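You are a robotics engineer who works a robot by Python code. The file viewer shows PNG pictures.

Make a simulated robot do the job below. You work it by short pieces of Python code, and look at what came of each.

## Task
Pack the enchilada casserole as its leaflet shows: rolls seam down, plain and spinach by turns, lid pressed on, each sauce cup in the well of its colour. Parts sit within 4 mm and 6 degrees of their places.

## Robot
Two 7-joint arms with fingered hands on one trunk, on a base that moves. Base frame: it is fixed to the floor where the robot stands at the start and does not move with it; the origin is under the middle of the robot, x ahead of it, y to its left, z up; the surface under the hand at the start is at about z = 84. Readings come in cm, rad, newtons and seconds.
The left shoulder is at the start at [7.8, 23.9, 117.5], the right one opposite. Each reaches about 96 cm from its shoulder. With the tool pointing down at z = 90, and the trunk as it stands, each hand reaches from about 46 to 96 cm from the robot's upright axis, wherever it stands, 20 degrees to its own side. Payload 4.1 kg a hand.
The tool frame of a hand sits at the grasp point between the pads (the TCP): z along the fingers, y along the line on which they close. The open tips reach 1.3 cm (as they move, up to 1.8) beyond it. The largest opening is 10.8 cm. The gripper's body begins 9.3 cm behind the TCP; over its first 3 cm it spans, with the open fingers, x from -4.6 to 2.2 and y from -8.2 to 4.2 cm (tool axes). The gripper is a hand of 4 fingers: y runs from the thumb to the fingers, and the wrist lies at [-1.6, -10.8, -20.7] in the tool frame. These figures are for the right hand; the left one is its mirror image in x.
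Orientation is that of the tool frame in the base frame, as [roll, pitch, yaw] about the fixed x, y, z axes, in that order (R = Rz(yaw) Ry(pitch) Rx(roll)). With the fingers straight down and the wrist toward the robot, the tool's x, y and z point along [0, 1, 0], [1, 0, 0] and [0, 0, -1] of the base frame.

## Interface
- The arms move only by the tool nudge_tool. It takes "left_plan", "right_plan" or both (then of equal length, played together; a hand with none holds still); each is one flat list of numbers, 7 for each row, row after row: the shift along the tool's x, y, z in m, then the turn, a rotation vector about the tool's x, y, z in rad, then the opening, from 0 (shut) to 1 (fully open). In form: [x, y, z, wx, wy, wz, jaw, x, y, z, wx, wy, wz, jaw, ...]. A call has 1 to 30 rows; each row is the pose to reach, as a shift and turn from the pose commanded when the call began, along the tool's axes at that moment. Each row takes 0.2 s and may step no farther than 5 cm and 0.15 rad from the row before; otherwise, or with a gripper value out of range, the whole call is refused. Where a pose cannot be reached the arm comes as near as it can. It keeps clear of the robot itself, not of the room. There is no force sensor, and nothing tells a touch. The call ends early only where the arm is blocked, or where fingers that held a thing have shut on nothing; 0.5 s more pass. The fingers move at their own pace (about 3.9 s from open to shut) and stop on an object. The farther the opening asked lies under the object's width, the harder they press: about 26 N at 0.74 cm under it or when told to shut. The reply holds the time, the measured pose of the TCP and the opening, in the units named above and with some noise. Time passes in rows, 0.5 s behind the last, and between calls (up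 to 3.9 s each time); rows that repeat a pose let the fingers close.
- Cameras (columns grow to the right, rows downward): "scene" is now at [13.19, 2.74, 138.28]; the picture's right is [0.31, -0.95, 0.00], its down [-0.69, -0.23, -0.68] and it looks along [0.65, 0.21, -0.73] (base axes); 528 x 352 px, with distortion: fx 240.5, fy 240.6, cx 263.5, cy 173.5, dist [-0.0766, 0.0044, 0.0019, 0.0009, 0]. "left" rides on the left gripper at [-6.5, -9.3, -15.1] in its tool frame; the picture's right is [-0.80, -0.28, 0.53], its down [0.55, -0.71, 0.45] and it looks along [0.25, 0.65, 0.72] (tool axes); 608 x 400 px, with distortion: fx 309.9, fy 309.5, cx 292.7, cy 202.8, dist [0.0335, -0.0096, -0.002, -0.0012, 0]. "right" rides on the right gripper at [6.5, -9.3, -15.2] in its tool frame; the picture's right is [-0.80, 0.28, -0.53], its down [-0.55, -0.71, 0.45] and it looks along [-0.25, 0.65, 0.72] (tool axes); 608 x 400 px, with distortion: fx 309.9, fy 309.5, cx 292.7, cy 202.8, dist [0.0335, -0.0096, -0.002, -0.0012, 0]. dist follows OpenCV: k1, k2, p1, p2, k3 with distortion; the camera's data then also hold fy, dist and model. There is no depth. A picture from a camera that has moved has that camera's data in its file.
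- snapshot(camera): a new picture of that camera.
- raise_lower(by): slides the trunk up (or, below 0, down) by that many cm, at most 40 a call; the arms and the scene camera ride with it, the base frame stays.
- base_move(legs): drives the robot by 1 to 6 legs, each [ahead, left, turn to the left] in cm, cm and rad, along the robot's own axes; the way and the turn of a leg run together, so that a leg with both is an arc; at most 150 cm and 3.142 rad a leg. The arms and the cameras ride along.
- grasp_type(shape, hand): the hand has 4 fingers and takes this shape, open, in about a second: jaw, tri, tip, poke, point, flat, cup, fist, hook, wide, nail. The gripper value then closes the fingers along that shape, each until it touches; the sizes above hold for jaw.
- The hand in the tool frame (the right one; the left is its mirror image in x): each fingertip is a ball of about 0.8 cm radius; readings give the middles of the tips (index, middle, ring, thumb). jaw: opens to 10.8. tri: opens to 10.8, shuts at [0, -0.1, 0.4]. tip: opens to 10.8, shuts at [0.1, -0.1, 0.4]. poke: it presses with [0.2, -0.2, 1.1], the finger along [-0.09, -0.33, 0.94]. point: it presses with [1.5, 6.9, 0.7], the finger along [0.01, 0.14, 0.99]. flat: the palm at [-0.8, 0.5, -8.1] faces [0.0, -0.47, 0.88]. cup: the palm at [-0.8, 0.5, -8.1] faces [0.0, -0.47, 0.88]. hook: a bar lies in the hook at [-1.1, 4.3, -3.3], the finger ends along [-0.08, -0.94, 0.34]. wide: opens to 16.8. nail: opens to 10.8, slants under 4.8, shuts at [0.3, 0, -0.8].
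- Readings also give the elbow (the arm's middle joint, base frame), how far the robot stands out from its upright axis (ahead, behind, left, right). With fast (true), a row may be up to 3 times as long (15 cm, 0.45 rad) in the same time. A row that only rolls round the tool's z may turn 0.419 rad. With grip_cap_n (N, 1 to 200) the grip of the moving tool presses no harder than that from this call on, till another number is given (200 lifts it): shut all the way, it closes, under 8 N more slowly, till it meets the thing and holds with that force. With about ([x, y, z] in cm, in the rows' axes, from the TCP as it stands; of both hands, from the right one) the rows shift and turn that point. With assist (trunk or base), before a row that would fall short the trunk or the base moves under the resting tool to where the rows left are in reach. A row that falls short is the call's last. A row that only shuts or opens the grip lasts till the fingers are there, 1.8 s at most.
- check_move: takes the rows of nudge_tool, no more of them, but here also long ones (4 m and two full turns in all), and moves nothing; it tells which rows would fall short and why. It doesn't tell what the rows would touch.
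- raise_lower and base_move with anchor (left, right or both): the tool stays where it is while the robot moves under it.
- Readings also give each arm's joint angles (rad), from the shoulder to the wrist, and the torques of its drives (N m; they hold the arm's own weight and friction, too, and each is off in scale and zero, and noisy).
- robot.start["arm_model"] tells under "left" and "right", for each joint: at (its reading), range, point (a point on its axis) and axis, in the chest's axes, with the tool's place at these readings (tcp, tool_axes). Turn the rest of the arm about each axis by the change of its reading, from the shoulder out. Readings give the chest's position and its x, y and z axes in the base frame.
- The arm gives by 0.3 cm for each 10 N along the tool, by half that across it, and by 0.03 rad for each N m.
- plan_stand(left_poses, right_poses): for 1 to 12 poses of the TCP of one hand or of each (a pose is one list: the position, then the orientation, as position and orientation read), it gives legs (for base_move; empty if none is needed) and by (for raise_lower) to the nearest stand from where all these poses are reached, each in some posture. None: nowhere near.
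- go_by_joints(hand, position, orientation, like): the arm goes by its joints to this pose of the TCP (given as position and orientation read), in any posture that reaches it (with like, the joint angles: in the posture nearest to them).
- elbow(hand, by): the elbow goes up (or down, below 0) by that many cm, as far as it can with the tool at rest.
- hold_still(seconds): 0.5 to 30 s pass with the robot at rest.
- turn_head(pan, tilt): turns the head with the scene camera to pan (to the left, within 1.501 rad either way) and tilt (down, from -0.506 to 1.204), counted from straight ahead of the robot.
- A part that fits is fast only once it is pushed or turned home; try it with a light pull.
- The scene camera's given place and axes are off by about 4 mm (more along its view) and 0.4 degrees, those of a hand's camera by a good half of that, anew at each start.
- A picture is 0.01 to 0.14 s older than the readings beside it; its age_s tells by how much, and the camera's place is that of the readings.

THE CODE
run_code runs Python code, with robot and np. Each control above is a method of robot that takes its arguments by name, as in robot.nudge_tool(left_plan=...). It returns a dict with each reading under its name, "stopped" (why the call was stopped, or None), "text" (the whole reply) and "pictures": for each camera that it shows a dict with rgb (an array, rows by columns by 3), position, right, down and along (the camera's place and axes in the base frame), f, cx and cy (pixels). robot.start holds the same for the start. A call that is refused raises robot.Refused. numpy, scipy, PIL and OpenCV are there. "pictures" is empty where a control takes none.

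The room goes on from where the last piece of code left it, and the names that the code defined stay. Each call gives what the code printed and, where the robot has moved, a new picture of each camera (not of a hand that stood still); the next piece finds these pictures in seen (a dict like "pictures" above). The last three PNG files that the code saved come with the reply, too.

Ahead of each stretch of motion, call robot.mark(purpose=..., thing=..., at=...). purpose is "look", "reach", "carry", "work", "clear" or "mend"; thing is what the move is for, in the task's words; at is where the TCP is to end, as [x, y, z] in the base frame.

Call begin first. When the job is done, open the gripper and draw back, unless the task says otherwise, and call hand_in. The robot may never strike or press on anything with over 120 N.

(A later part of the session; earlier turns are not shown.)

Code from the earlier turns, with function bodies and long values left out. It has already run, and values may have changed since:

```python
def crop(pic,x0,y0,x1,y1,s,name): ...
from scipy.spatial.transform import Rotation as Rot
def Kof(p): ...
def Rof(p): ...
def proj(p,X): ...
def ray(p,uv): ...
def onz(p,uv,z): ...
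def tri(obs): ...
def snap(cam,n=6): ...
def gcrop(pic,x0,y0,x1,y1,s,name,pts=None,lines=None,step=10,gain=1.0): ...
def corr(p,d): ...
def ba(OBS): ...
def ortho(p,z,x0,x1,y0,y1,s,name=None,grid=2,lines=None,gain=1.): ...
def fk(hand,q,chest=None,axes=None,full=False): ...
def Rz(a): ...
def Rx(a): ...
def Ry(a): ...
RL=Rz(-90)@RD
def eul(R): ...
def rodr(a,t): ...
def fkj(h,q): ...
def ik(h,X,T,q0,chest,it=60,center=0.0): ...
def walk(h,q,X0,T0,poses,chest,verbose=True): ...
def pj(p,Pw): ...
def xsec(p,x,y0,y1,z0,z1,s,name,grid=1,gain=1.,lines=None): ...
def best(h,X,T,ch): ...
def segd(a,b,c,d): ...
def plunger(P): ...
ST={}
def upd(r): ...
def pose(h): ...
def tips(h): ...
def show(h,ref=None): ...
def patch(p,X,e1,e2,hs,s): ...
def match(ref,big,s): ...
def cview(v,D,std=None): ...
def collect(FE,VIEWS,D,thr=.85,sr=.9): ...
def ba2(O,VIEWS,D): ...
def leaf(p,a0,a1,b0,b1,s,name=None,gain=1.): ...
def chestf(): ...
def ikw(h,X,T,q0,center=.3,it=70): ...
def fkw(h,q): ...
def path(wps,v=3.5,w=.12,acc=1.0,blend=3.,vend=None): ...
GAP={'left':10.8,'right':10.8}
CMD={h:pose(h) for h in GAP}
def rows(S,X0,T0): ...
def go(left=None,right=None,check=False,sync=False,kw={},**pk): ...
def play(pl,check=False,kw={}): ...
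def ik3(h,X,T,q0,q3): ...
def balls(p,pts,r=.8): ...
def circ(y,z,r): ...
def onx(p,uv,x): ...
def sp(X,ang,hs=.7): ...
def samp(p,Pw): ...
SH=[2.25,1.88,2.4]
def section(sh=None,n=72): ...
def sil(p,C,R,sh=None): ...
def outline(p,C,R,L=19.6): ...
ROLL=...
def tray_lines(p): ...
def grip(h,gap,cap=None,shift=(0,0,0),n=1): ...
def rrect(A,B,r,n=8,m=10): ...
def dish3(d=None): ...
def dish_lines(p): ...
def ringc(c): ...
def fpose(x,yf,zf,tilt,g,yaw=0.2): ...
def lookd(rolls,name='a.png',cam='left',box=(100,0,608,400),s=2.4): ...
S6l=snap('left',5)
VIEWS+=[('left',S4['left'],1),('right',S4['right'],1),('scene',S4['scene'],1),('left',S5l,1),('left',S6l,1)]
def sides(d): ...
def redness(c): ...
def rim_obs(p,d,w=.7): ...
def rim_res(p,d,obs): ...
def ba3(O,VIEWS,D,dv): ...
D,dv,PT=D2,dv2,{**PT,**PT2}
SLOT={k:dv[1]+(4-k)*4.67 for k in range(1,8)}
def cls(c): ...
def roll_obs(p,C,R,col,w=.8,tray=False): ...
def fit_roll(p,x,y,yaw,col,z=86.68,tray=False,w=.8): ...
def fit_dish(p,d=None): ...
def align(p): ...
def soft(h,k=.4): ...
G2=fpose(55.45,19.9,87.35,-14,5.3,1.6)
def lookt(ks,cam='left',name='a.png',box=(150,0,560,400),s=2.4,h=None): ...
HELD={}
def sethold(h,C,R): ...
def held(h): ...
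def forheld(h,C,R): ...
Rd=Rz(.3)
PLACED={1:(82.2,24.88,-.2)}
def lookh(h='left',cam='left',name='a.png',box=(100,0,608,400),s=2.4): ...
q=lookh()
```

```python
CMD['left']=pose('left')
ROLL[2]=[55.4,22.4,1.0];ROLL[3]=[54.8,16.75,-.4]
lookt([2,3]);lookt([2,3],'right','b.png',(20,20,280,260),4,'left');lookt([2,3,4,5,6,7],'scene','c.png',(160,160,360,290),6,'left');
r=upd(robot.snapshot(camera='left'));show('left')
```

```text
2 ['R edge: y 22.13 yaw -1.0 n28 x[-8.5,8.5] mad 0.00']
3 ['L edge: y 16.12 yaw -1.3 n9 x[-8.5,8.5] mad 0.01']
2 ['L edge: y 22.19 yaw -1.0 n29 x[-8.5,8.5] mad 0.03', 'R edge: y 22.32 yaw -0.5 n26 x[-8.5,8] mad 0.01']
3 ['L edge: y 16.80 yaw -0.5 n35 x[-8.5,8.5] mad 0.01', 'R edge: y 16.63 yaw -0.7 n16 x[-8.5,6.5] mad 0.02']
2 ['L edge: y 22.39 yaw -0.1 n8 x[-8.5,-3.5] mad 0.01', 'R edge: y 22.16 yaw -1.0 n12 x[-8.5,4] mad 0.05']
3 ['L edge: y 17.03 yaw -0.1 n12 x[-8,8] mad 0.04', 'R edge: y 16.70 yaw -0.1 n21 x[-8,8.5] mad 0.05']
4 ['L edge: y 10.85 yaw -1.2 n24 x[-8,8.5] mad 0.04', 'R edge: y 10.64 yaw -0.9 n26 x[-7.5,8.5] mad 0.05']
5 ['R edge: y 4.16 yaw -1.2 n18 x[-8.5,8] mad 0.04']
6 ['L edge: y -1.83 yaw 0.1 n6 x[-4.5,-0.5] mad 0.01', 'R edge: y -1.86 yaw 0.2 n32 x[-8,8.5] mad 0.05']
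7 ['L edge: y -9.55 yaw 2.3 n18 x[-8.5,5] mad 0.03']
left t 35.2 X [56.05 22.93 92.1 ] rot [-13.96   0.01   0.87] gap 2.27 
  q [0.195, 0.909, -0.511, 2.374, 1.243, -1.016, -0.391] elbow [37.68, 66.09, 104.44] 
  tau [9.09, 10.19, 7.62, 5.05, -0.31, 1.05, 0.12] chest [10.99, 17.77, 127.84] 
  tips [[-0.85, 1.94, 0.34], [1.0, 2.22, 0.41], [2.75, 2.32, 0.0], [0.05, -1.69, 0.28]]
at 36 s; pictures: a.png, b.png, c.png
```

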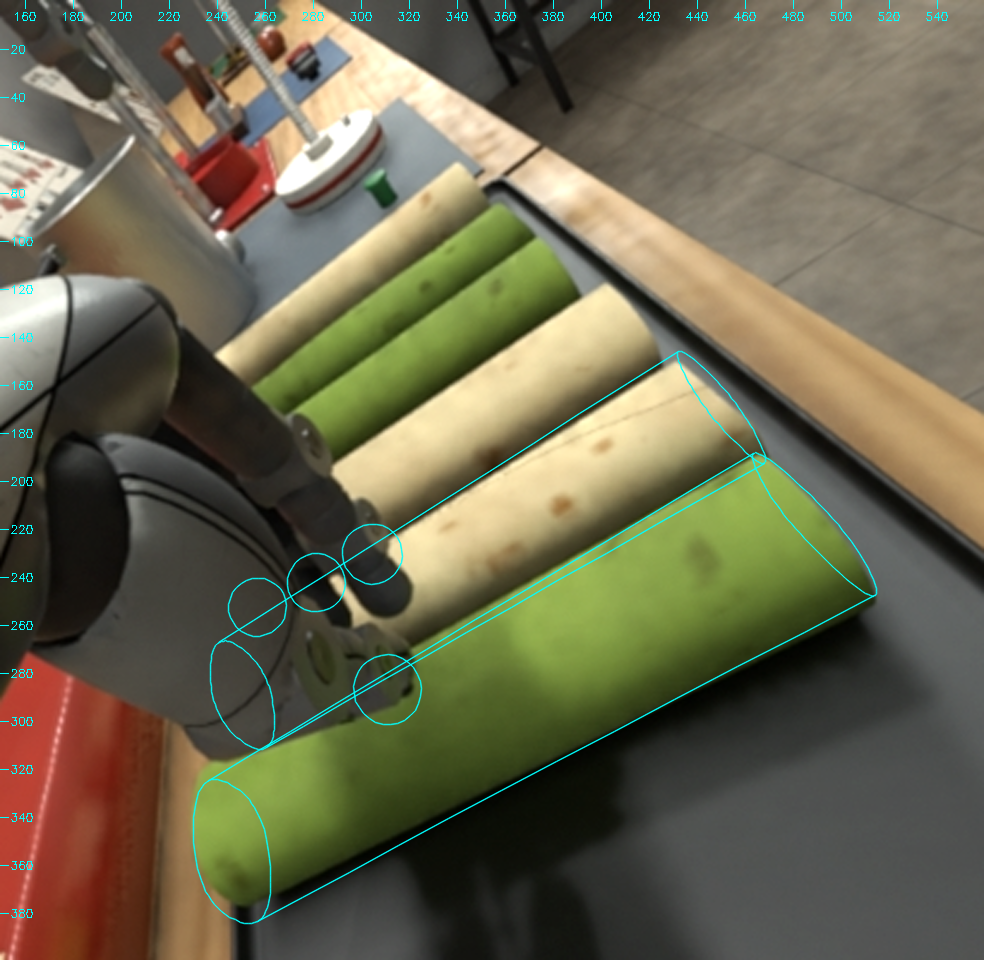

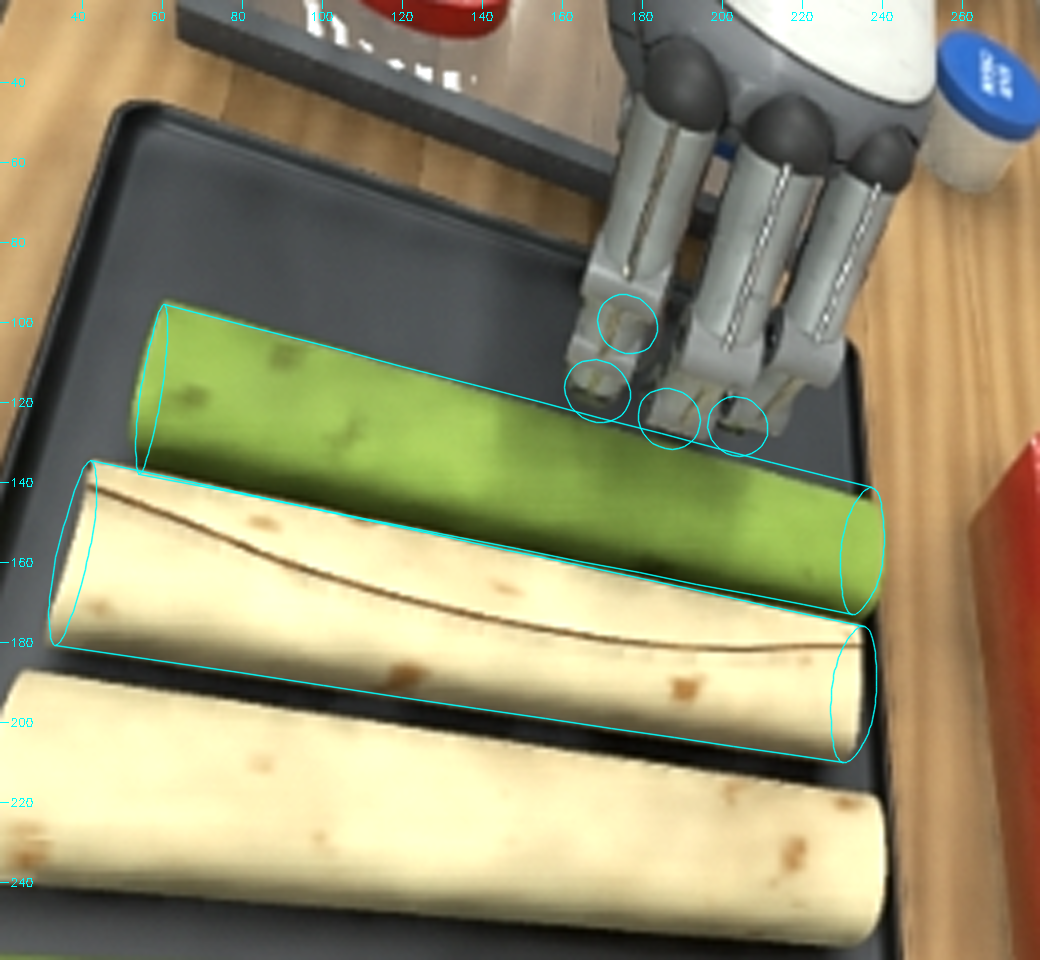

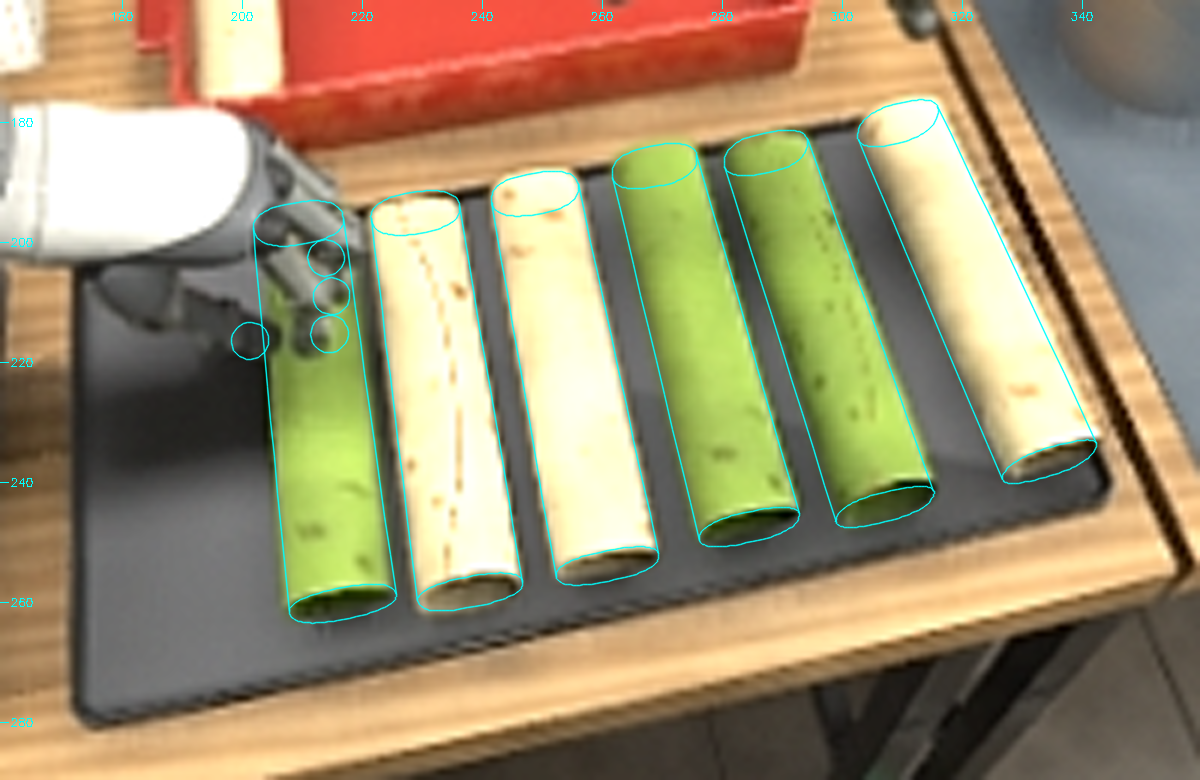

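```python
ROLL[2]=[55.35,22.25,-.9];ROLL[4]=[54.85,10.72,-1.1];ROLL[5]=[55.3,4.25,-1.1];ROLL[6]=[54.75,-1.87,.3];ROLL[7]=[55.25,-9.55,2.2]
robot.mark(purpose='mend',thing='first spinach roll',at=list(map(float,fpose(55.35,21.2,86.25,-2,5.6,0)[0])))
r=go(left=[fpose(55.35,19.6,90.3,-10,5.6,0)+(1,),fpose(55.35,19.6,87.4,-10,5.6,0)+(.4,1.0),fpose(55.35,20.6,87.05,-7,5.6,0)+(.5,.5),fpose(55.35,21.2,86.25,-2,5.6,0)+(1,.8)],acc=.6)
show('left');print(tips('left'))
ROLL[2]=[55.35,24.15,0]
lookt([2,3]);lookt([2,3],'right','b.png',(20,20,280,260),4,'left');
```

```text
rows 22
["left joints allow a turn about the tool's z of: [4.189, -2.443]"]
left t 40.8 X [54.87 24.82 86.54] rot [-2.1 -0.  -0. ] gap 5.61 
  q [0.213, 0.887, -0.653, 2.342, 1.051, -1.134, -0.333] elbow [37.87, 65.2, 103.83] 
  tau [10.0, 9.19, 7.25, 5.75, -0.62, 0.73, 0.16] chest [10.94, 17.77, 127.84] 
  tips [[-0.84, 3.48, 0.39], [0.96, 3.62, 0.47], [2.7, 3.6, 0.1], [0.35, -3.72, 0.35]]
[[54.03 21.33 86.28]
 [55.83 21.19 86.2 ]
 [57.57 21.22 86.57]
 [55.22 28.52 86.05]]
2 ['L edge: y 24.40 yaw -2.4 n5 x[-4.5,8.5] mad 0.00', 'R edge: y 24.22 yaw -2.0 n19 x[-8.5,0.5] mad 0.01']
3 []
2 ['L edge: y 24.27 yaw -2.1 n21 x[-8.5,8.5] mad 0.03']
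3 ['L edge: y 16.79 yaw -0.5 n28 x[-8.5,8.5] mad 0.02', 'R edge: y 16.64 yaw -0.6 n19 x[-8.5,6.5] mad 0.02']
at 41 s; pictures: scene, left, a.png, b.png
```

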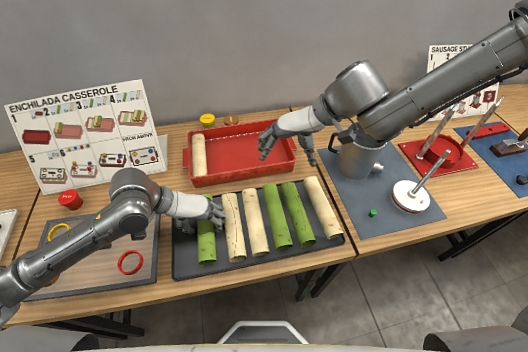

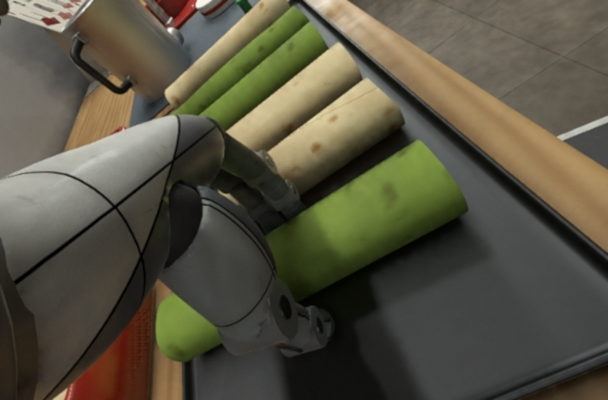

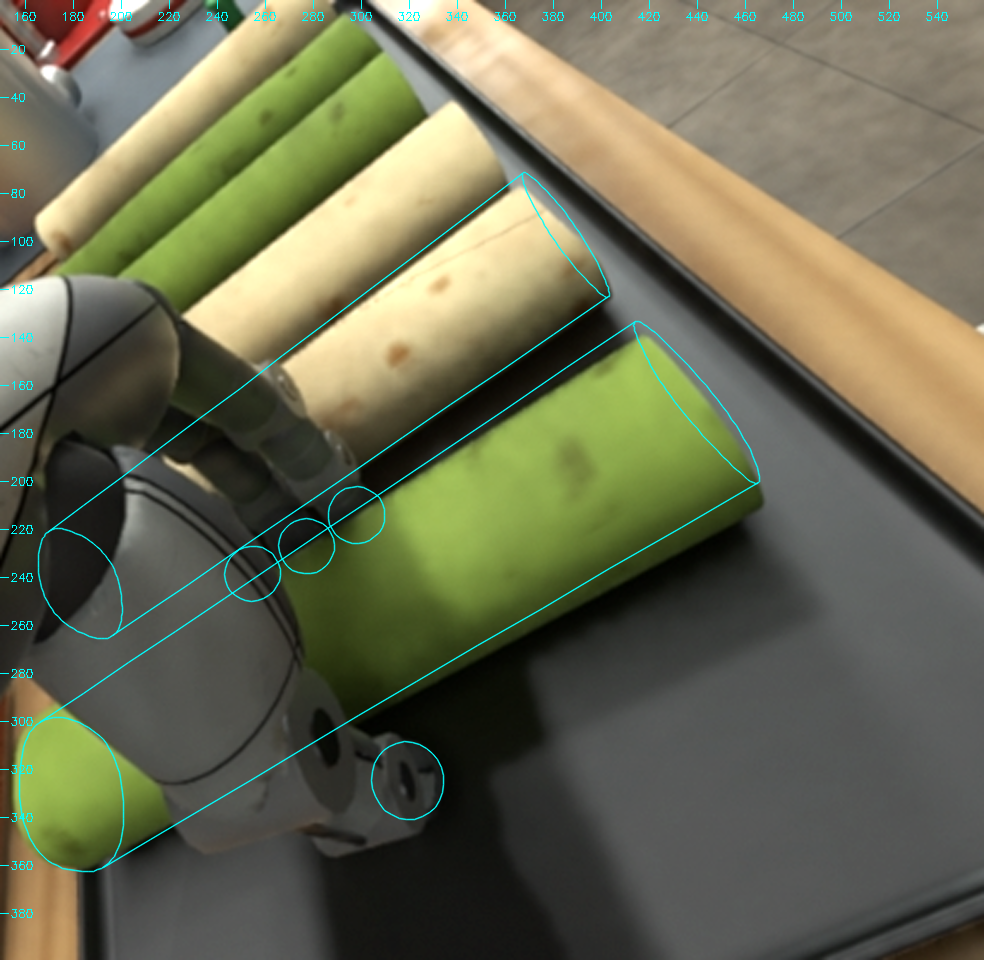

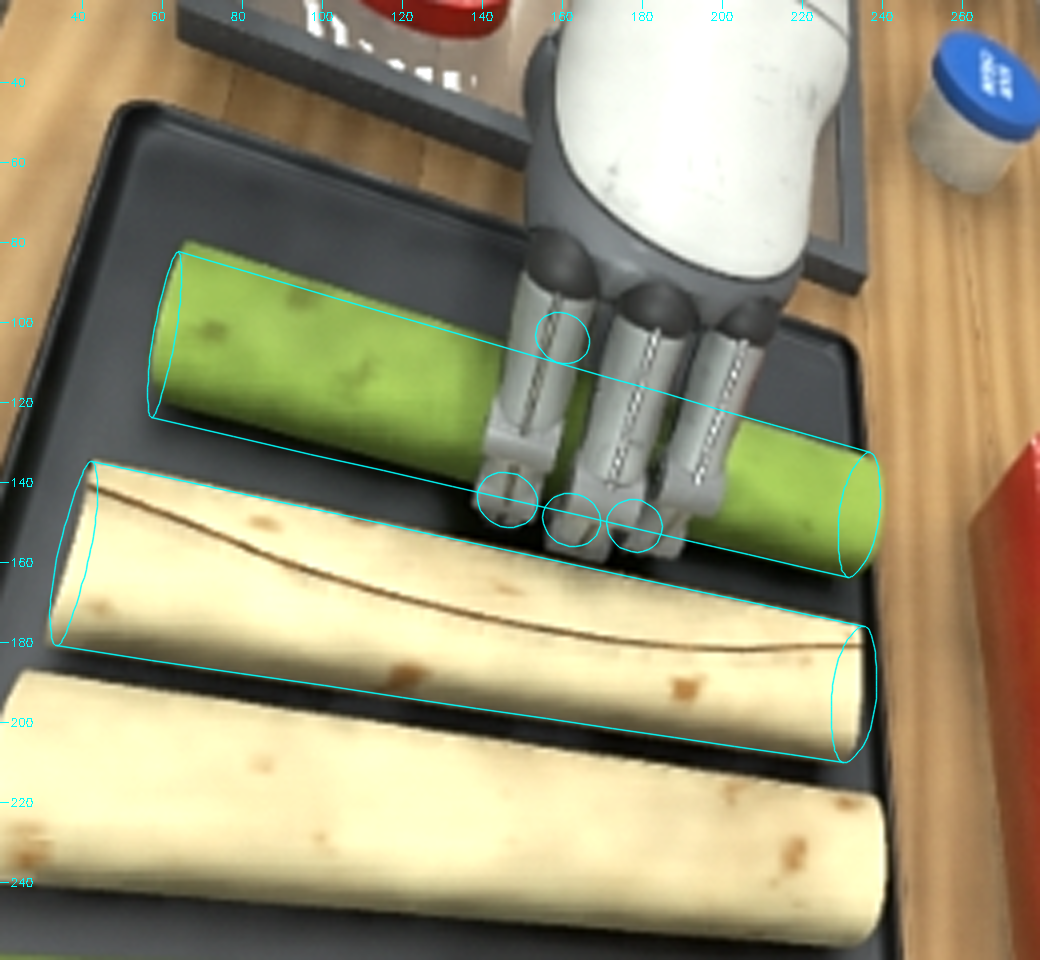

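```python
r=grip('left',0,14,n=2)
show('left');print(tips('left'))
ROLL[2]=[55.4,24.85,-1]
lookt([2]);lookt([2],'right','b.png',(20,20,280,260),4,'left');
```

```text
rows 2
["left joints allow a turn about the tool's z of: [4.189, -2.443]"]
left t 42.5 X [54.82 24.8  86.55] rot [-2.1 -0.  -0. ] gap 3.89 
  q [0.213, 0.885, -0.654, 2.344, 1.049, -1.134, -0.332] elbow [37.69, 64.96, 103.31] 
  tau [10.2, 9.58, 7.63, 6.05, -0.44, 0.89, 0.18] chest [10.95, 17.78, 127.84] 
  tips [[-0.87, 2.66, 0.51], [0.9, 2.74, 0.51], [2.72, 2.81, -0.01], [0.22, -3.05, 0.22]]
[[53.95 22.12 86.14]
 [55.72 22.04 86.14]
 [57.54 21.99 86.66]
 [55.04 27.84 86.22]]
2 ['L edge: y 24.54 yaw 3.0 n5 x[1.5,8.5] mad 0.03', 'R edge: y 24.87 yaw -0.5 n20 x[-8.5,8.5] mad 0.00']
2 ['L edge: y 24.91 yaw -0.6 n20 x[-8.5,8.5] mad 0.02']
at 43 s; pictures: scene, left, a.png, b.png
```

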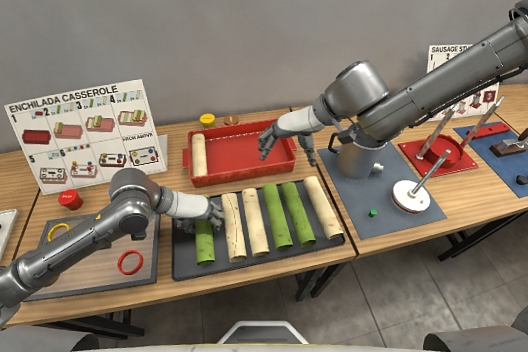

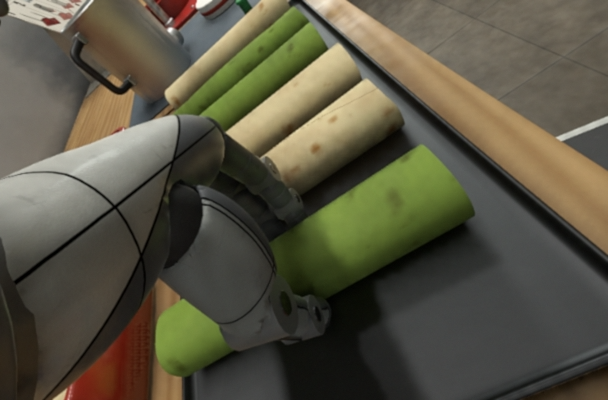

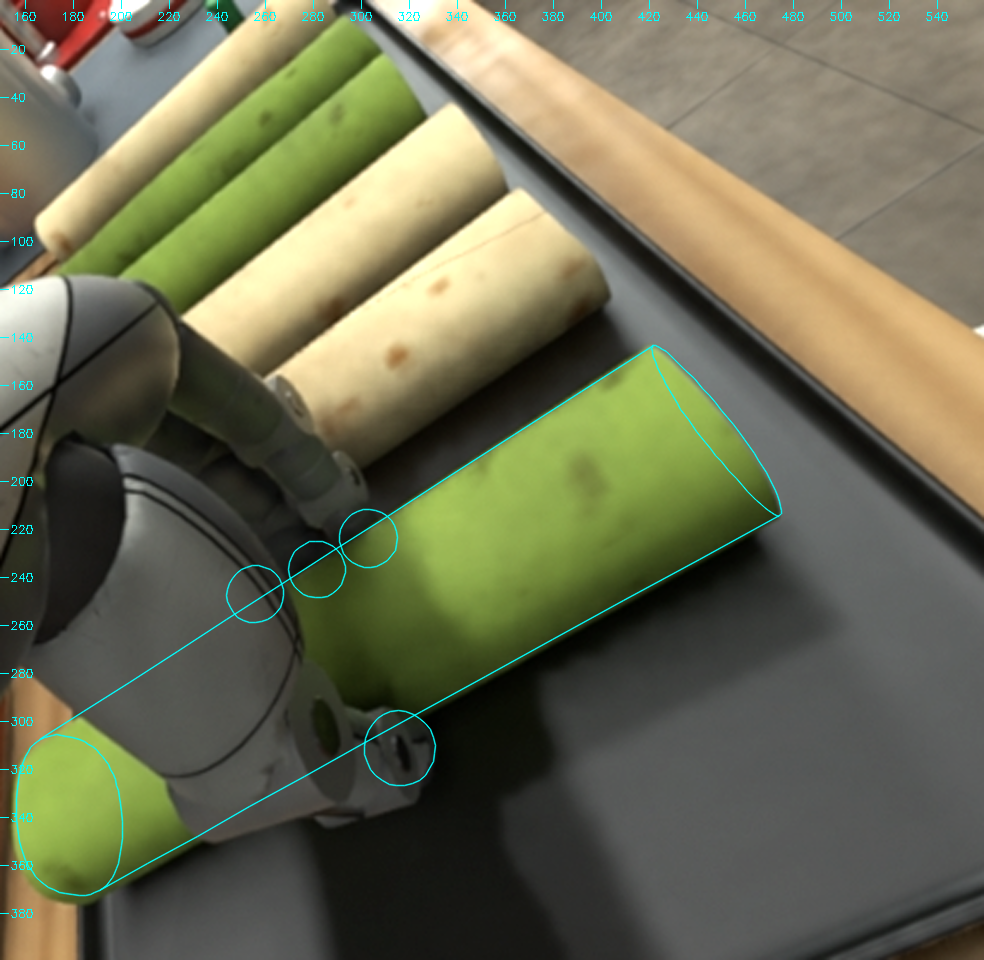

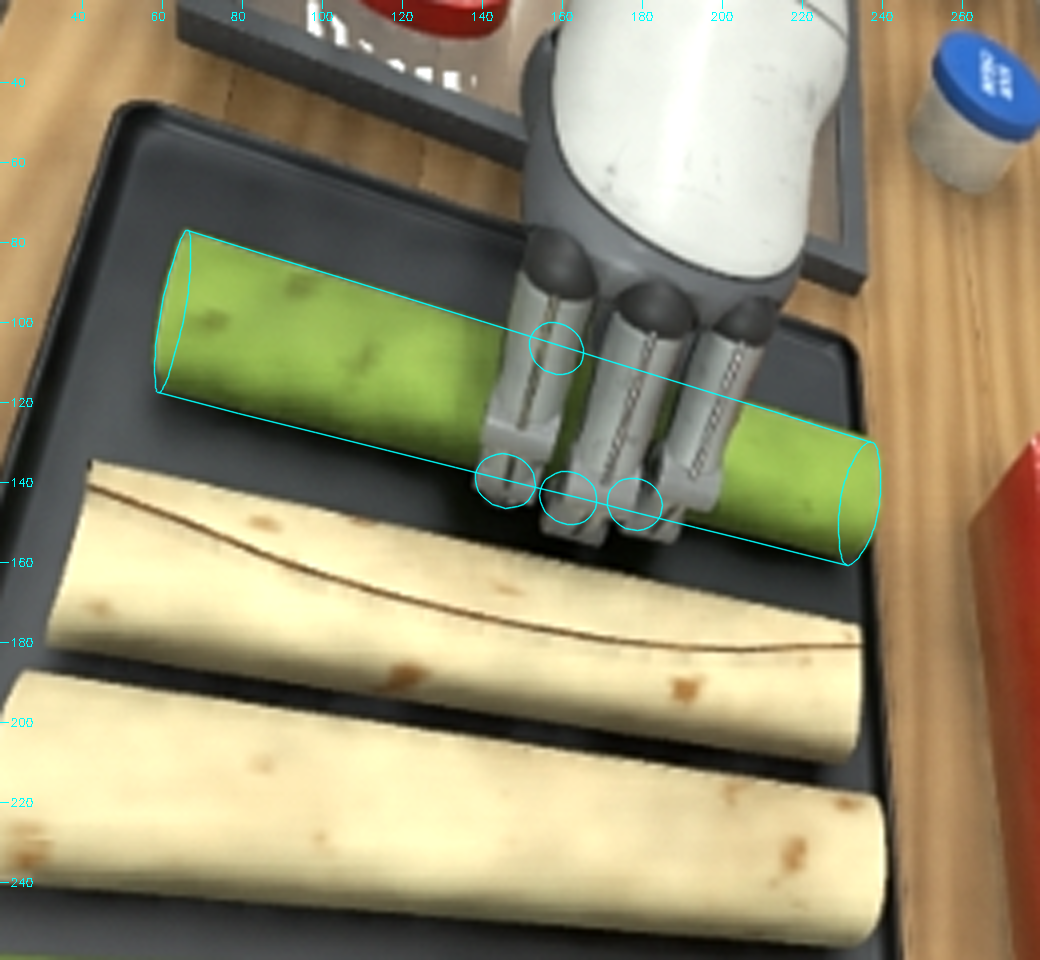

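```python
sethold('left',(55.45,24.9,86.3),Rz(-.55))
robot.mark(purpose='carry',thing='first spinach roll',at=list(map(float,forheld('left',(82.0,16.9,86.65),Rd)[0])))
r=go(left=[forheld('left',(55.6,24.9,90.8),Rz(-.5))+(1.8,1.4),forheld('left',(61,23.5,94.3),Rd)+(4,),forheld('left',(79.5,17.3,94.3),Rd)+(3,),forheld('left',(82.0,16.9,92.2),Rd)],acc=.8)
soft('left');show('left');print(held('left')[0])
q=lookh()
```

```text
rows 16
["left joints allow a turn about the tool's z of: [1.396, -1.92]"]
left t 46.2 X [81.37 16.73 92.45] rot [-2.1  -0.08  1.03] gap 3.99 
  q [0.831, 0.634, -0.653, 1.497, 1.391, -1.236, -0.648] elbow [55.44, 49.86, 110.08] 
  tau [23.04, 8.68, 9.84, 5.26, -0.25, 0.95, 0.19] chest [11.1, 17.73, 127.88] 
  tips [[-0.87, 2.64, 0.4], [1.08, 2.74, 0.4], [2.72, 2.81, -0.01], [0.27, -3.04, 0.21]]
[82.   16.84 92.2 ]
dish (array([82.06, 10.9 ,  0.2 ]), array([ 1, 22,  0, 12]))
at 46 s; pictures: scene, left, a.png
```

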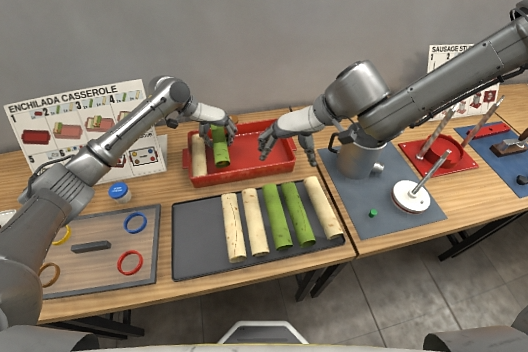

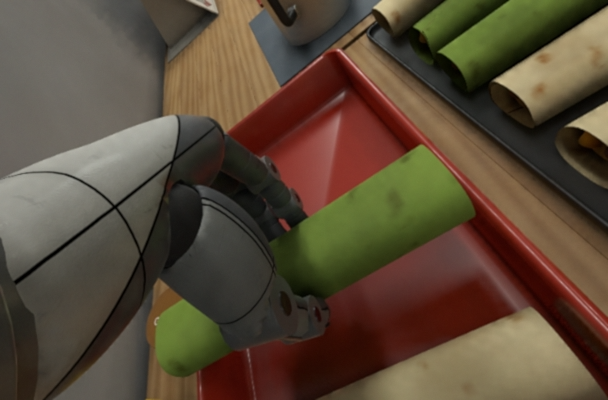

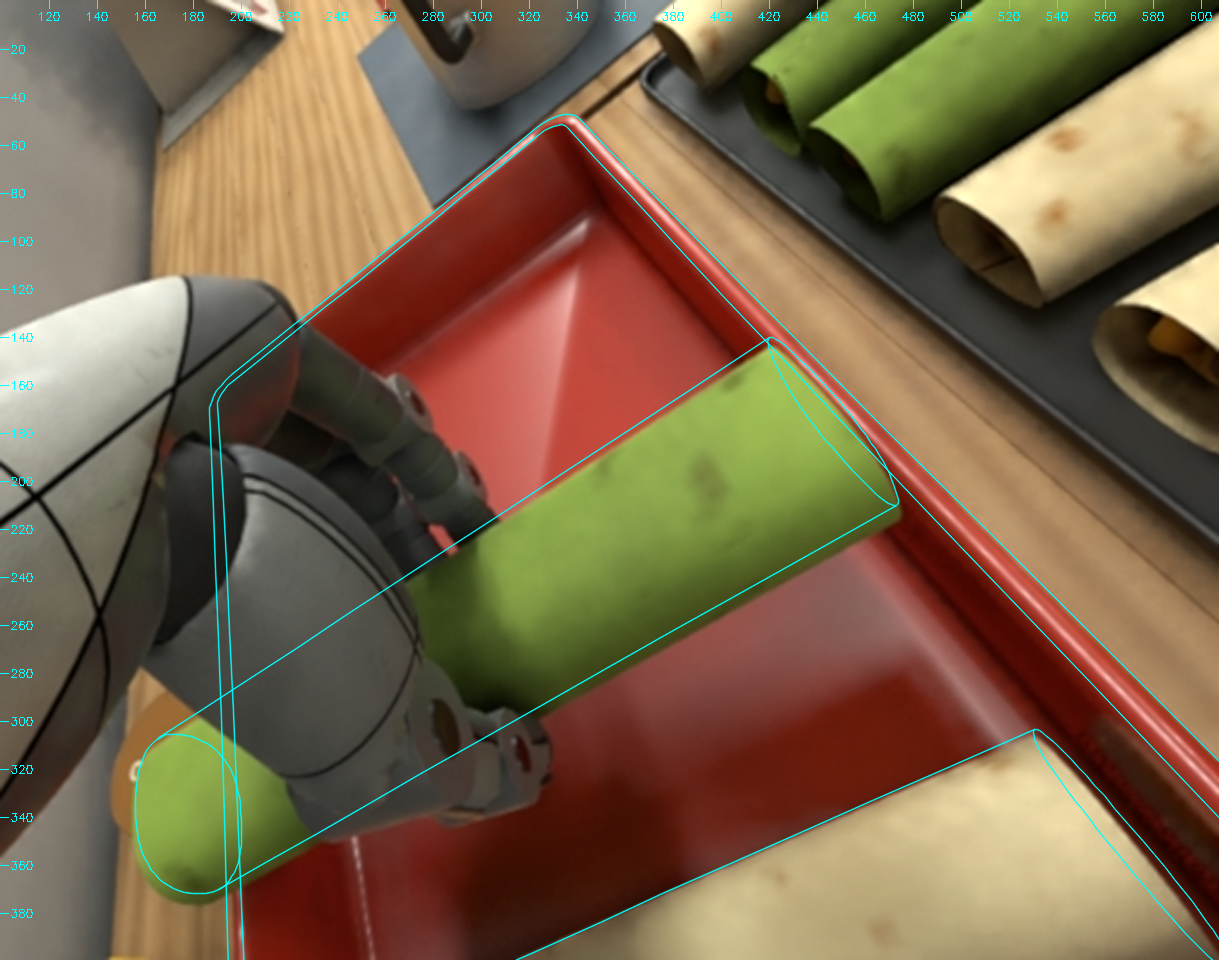

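```python
def ends(p,C,R,col,angs=(-30,0,30),w=.9):
    """offsets of the near and far end (along the roll, from its assumed middle) on lines along its top"""
    out=[];a,b,e=SH
    for sg in(-1,1):
        o=[]
        for an in angs:
            t=np.radians(90-an);yz=np.array([a*np.sign(np.cos(t))*abs(np.cos(t))**(2/e),b*np.sign(np.sin(t))*abs(np.sin(t))**(2/e)])
            us=9.85+np.linspace(-w,w,61);Pw=np.array(C,float)+(np.c_[sg*us,np.tile(yz,(61,1))]@R.T)[None]+np.array([-.1,0,.1])[:,None,None]*R[:,1]
            c,ok=samp(p,Pw)
            if not ok.all(): o.append(np.nan);continue
            c=c.mean(0);lc=np.sqrt(c+4);g=np.linalg.norm(lc[2:]-lc[:-2],axis=1);j=g.argmax()
            if j<8 or j>50 or cls(c[j-7])!=col: o.append(np.nan);continue
            ww=np.maximum(g[j-7:j+8]-.5*g[j],0);o.append(sg*(us[j-6:j+9]*ww).sum()/ww.sum())
        out.append(np.array(o))
    return out
q7=cview(VIEWS[7],D)
for k,C,col in((1,(54.65,29.6,-.9),1),(2,(55.4,22.75,1.8),2),(4,ROLL[4],1),(5,ROLL[5],2),(3,(54.8,17.0,.4),1)):
    for j in(7,8,1):
        print(k,j,ends(cview(VIEWS[j],D),(C[0],C[1],86.3),Rz(C[2]),col))
qa=align(q)
print('roll1 in dish',ends(qa,(82.1,24.88,86.68),Rz(-.2),1,(-40,-20,0)))
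print('held',ends(qa,*held('left'),2))
qs=align(corr(snap('scene',6),D['scene']));print('scene',ends(qs,(82.1,24.88,86.68),Rz(-.2),1))
print('S6l',ends(align(corr(S6l,D['left'])),(82.1,20.37,86.68),Rz(.7),1,(-30,0,30,50)))
```

```text
1 7 [array([-9.92, -9.91, -9.92]), array([ 9.95,  9.93, 10.02])]
1 8 [array([-9.83, -9.83, -9.84]), array([nan, nan, 9.9])]
1 1 [array([-9.89, -9.91, -9.9 ]), array([9.99, 9.99, 9.98])]
2 7 [array([-9.87, -9.88, -9.88]), array([9.94, 9.94,  nan])]
2 8 [array([-9.81, -9.8 , -9.8 ]), array([nan, nan, nan])]
2 1 [array([nan, nan, nan]), array([  nan, 10.05,  9.99])]
4 7 [array([  nan, -9.94, -9.94]), array([9.93, 9.87, 9.93])]
4 8 [array([  nan, -9.89,   nan]), array([nan, nan, nan])]
4 1 [array([nan, nan, nan]), array([9.95, 9.95, 9.91])]
5 7 [array([nan, nan, nan]), array([9.97, 9.91, 9.92])]
5 8 [array([-10. ,  -9.9,   nan]), array([nan, nan, nan])]
5 1 [array([nan, nan, nan]), array([nan, nan, nan])]
3 7 [array([-9.59, -9.58, -9.7 ]), array([9.51, 9.52, 9.66])]
3 8 [array([-9.38, -9.5 , -9.57]), array([nan, nan, nan])]
3 1 [array([nan, nan, nan]), array([9.51, 9.5 , 9.67])]
roll1 in dish [array([-9.6 , -9.6 , -9.59]), array([nan, nan, nan])]
held [array([  nan, -9.8 , -9.84]), array([  nan, 10.1 , 10.29])]
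scene [array([nan, nan, nan]), array([ 9.39, 10.23,   nan])]
S6l [array([-9.71, -9.7 , -9.71, -9.71]), array([10.08, 10.08, 10.11, 10.16])]
at 46 s; pictures: none, as the robot has not moved
```

```python
PLACED[1]=(82.4,24.88,-.2)
def seq(h,*parts,**pk):
    S=[];cur=(CMD[h][0],CMD[h][1],GAP[h])
    for p in parts:
        if isinstance(p,tuple) and p[0]=='g':
            S+=[(cur[0],cur[1],p[1])]*p[2]
        else: S+=path([cur]+list(p),**pk)
        cur=S[-1]
    return S
r=play({'left':seq('left',[forheld('left',(81.9,16.9,86.62),Rd)+(1,1.2)],('g',5.1,1))})
robot.mark(purpose='work',thing='first spinach roll',at=list(map(float,fpose(82.6,SLOT[2]-2.95,86.5,24,7.4,2.5)[0])))
r=go(left=[fpose(82.6,13.4,86.5,24,7.4,2.5)],w=.1)
soft('left');show('left');print(tips('left'))
def meas(k,x,y,yaw,col,cam='left',name='a.png',draw=True):
    q=align(corr(snap(cam,4),D[cam]));print(k,cam,fit_roll(q,x,y,yaw,col),'ends',ends(q,(x,y,86.68),Rz(yaw),col,(-30,0,30)))
    if draw:
        box,s=((100,0,608,400),2.4) if cam=='left' else ((150,85,310,200),6) if cam=='scene' else ((0,0,500,400),2.4)
        gcrop(q,*box,s,name,lines=dish_lines(q)[:2]+sum([outline(q,(a[0],a[1],86.68),Rz(a[2]),19.85) for a in list({**PLACED,k:(x,y,yaw)}.values())],[]),step=20,gain=1.3)
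    return q
q=meas(2,82.1,17.0,.3,2)
```

```text
rows 7
["left joints allow a turn about the tool's z of: [1.047, -1.92]"]
rows 8
["left joints allow a turn about the tool's z of: [0.698, -1.222]"]
left t 50.8 X [81.88 17.17 88.75] rot [23.81  0.43  2.33] gap 7.63 
  q [0.993, 0.51, -0.897, 1.319, 1.168, -1.435, -0.483] elbow [58.23, 43.09, 112.39] 
  tau [23.95, 7.04, 9.0, 4.0, -0.66, 0.45, 0.16] chest [11.09, 17.68, 127.88] 
  tips [[-0.91, 4.53, 0.51], [0.91, 4.56, 0.36], [2.83, 4.53, 0.03], [0.5, -4.46, 0.28]]
[[81.13 13.2  86.45]
 [82.96 13.18 86.58]
 [84.88 13.16 86.9 ]
 [82.21 21.38 90.29]]
2 left ['L edge: y 17.02 yaw -0.1 n20 x[-7.5,2] mad 0.00', 'R edge: y 16.94 yaw -0.4 n20 x[-8,1.5] mad 0.00'] ends [array([-9.88, -9.88, -9.88]), array([9.92, 9.89, 9.89])]
at 51 s; pictures: scene, left, a.png
```

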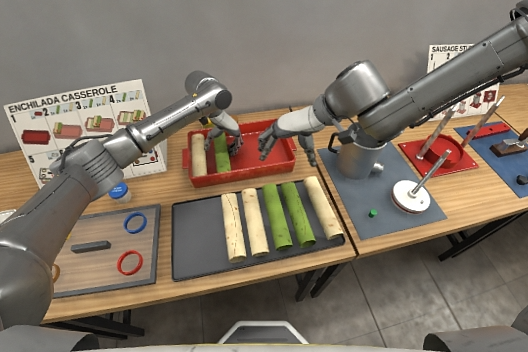

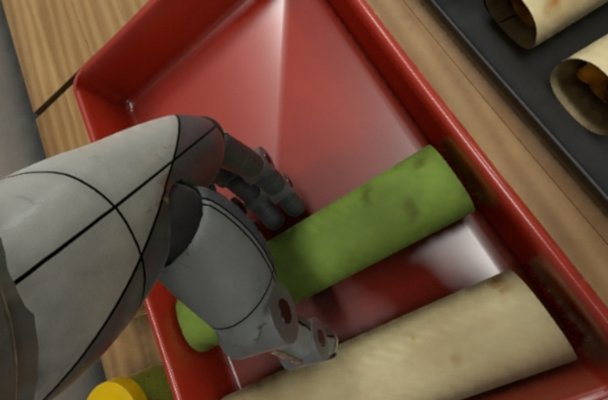

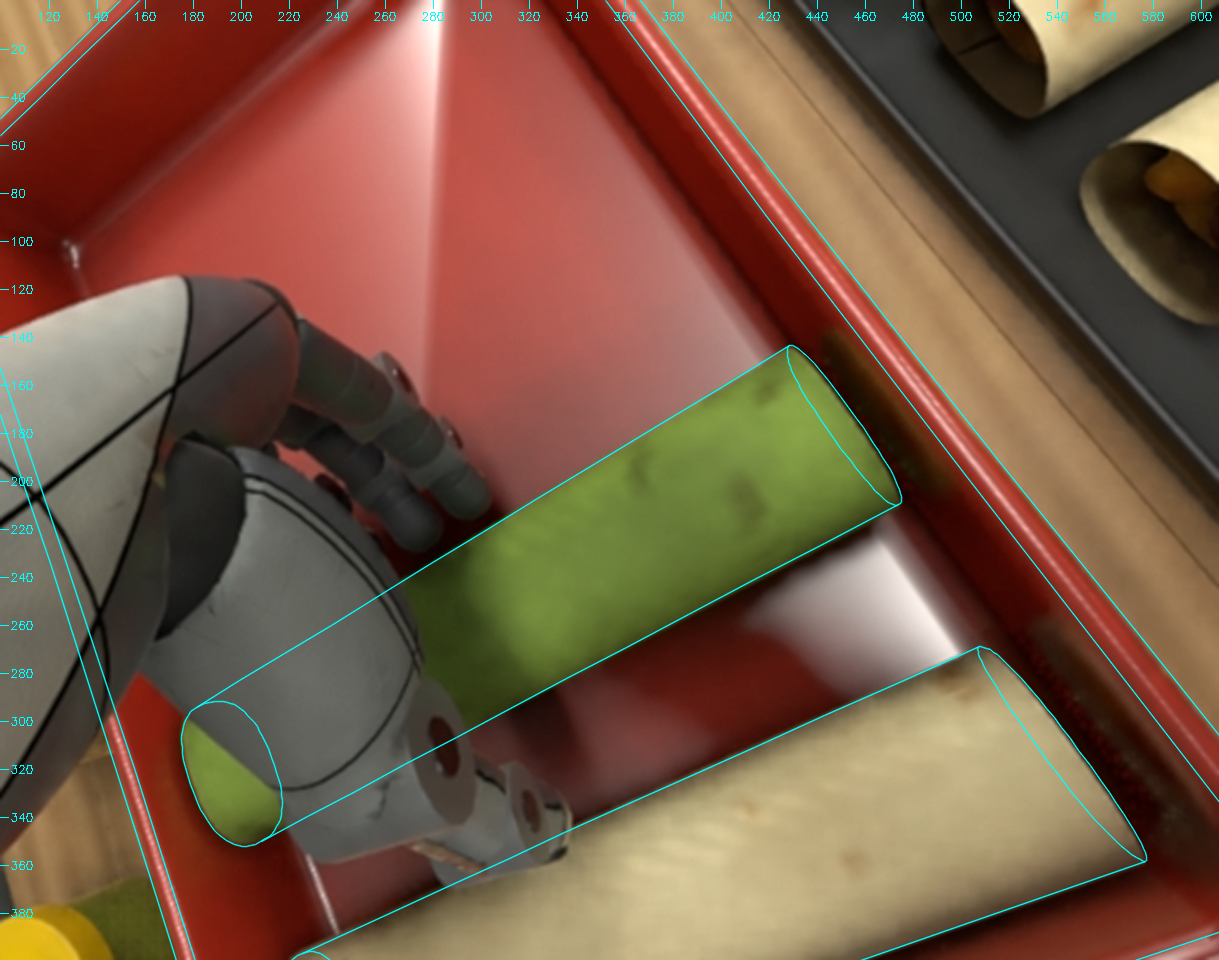

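```python
r=go(left=[fpose(82.25,13.9,86.5,24,7.4,3.7)+(0.4,1.0),fpose(82.15,17.25,86.5,24,7.4,3.7)+(1,.8)],acc=.3)
show('left');print(tips('left'))
q=meas(2,82.1,SLOT[2],.3,2);q=meas(1,82.1,SLOT[1],.3,1,draw=False);q=meas(2,82.1,SLOT[2],.3,2,'scene','b.png')
```

```text
rows 8
["left joints allow a turn about the tool's z of: [0.873, -1.745]"]
left t 52.9 X [81.37 21.19 88.74] rot [23.86  0.66  3.4 ] gap 7.67 
  q [0.939, 0.59, -0.871, 1.41, 1.175, -1.445, -0.475] elbow [57.84, 46.6, 111.62] 
  tau [22.85, 8.69, 9.3, 3.71, -0.71, 0.19, 0.11] chest [11.08, 17.69, 127.88] 
  tips [[-0.91, 4.53, 0.51], [0.91, 4.56, 0.36], [2.83, 4.53, 0.03], [0.5, -4.46, 0.28]]
[[80.7  17.21 86.44]
 [82.52 17.23 86.57]
 [84.44 17.24 86.88]
 [81.62 25.4  90.29]]
2 left ['L edge: y 20.45 yaw -0.3 n22 x[-8.5,8.5] mad 0.00', 'R edge: y 20.27 yaw -0.4 n18 x[-8.5,1.5] mad 0.01'] ends [array([-10.01, -10.01, -10.02]), array([9.78, 9.79, 9.86])]
1 left ['L edge: y 25.00 yaw -0.3 n21 x[-5.5,5] mad 0.00', 'R edge: y 24.95 yaw -0.2 n22 x[-8.5,8.5] mad 0.00'] ends [array([-9.59, -9.6 , -9.59]), array([10.21, 10.21,   nan])]
2 scene ['L edge: y 20.46 yaw 1.1 n8 x[-7,1.5] mad 0.02'] ends [array([nan, nan, nan]), array([nan, nan, nan])]
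at 53 s; pictures: scene, left, a.png, b.png
```

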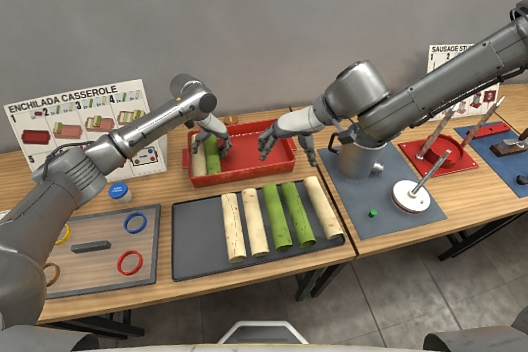

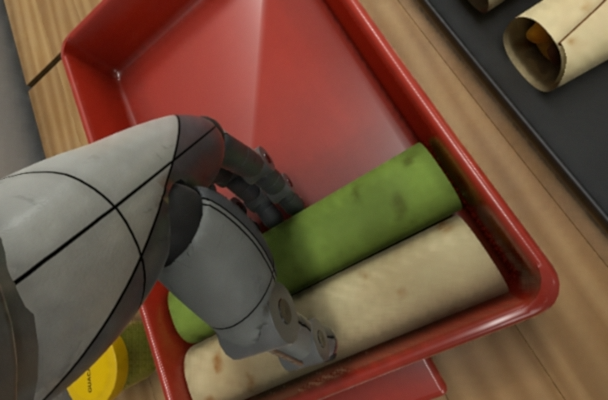

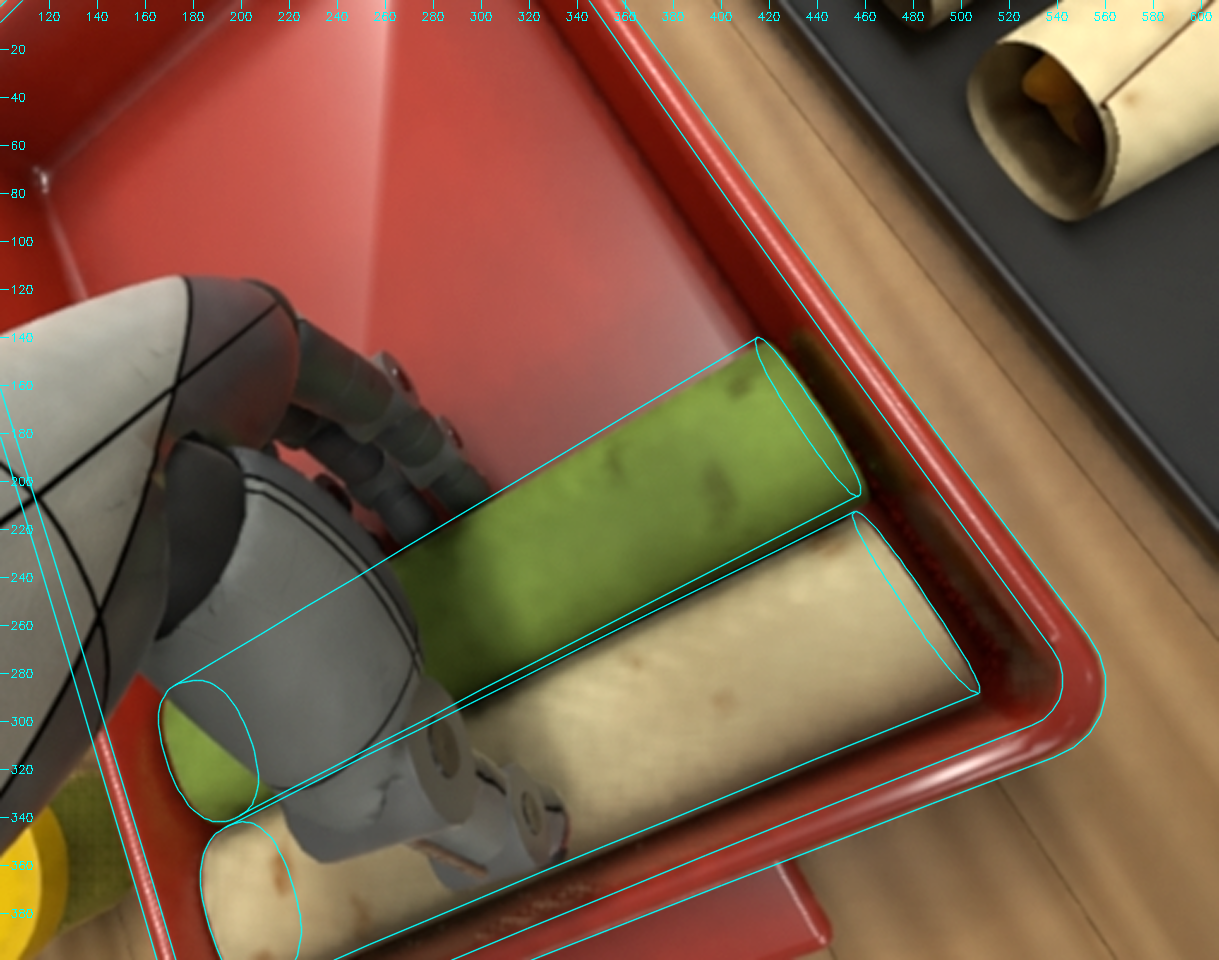

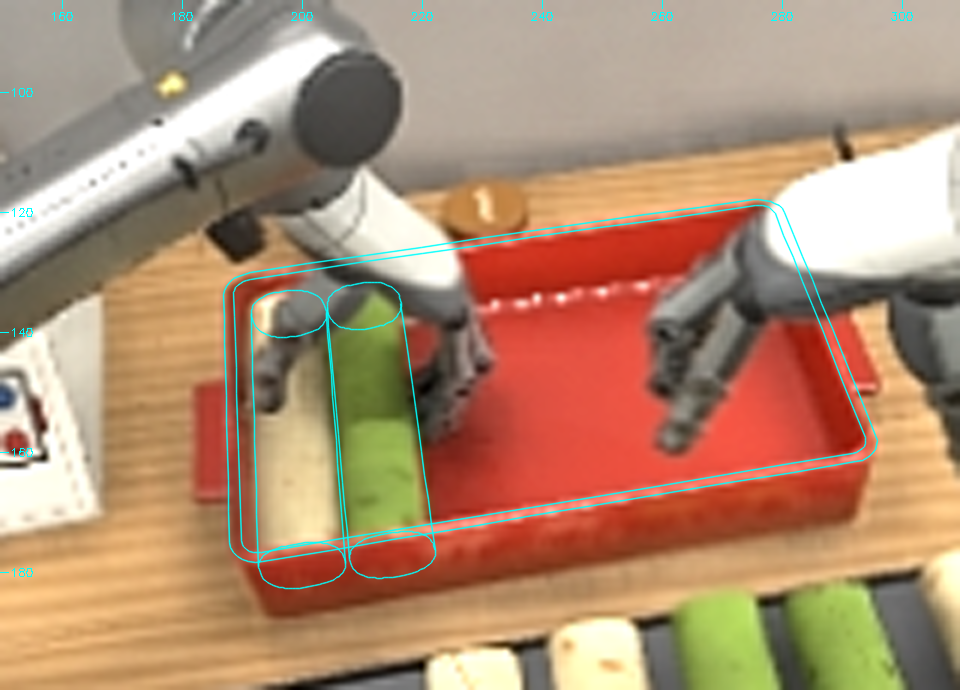

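```python
PLACED[2]=(81.99,20.3,-.35)
def tpose(h,i,P,T,g=None):
    return np.array(P,float)-T@np.array(ST[h+'_fingertips'][i]),T,GAP[h] if g is None else g
Tt=Rz(3)@Rx(17)@RL
robot.mark(purpose='work',thing='first plain roll',at=list(map(float,tpose('left',3,(81.7,24.85,89.1),Tt)[0])))
r=go(left=[tpose('left',3,(82.1,24.85,89.8),Tt)+(.3,1.2),tpose('left',3,(82.1,24.85,89.12),Tt)+(.05,.4),tpose('left',3,(81.72,24.85,89.12),Tt)+(.1,.2)],acc=.4)
show('left');print(tips('left'))
q=meas(1,82.1,SLOT[1],.3,1);q=meas(2,82.1,SLOT[2],.3,2,draw=False)
```

```text
rows 10
["left joints allow a turn about the tool's z of: [0.873, -1.92]"]
left t 55.3 X [81.46 20.64 88.11] rot [17.33  0.62  2.93] gap 7.63 
  q [0.897, 0.604, -0.817, 1.419, 1.215, -1.372, -0.532] elbow [56.91, 47.66, 110.85] 
  tau [21.99, 7.42, 8.14, 3.42, -0.22, 0.25, 0.14] chest [11.06, 17.71, 127.88] 
  tips [[-0.91, 4.53, 0.51], [1.01, 4.45, 0.32], [2.83, 4.53, 0.03], [0.48, -4.61, 0.31]]
[[80.76 16.43 86.28]
 [82.68 16.55 86.48]
 [84.51 16.48 86.72]
 [81.71 25.15 89.19]]
1 left ['L edge: y 25.00 yaw -0.1 n9 x[-2.5,1.5] mad 0.00', 'R edge: y 24.96 yaw -0.4 n22 x[-8.5,8.5] mad 0.00'] ends [array([-9.58, -9.58, -9.58]), array([10.19,   nan,   nan])]
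2 left ['L edge: y 20.43 yaw -0.4 n22 x[-8.5,8.5] mad 0.00', 'R edge: y 20.35 yaw -0.6 n20 x[-8.5,1] mad 0.00'] ends [array([ -9.99, -10.01, -10.02]), array([9.76, 9.76, 9.85])]
at 55 s; pictures: scene, left, a.png
```

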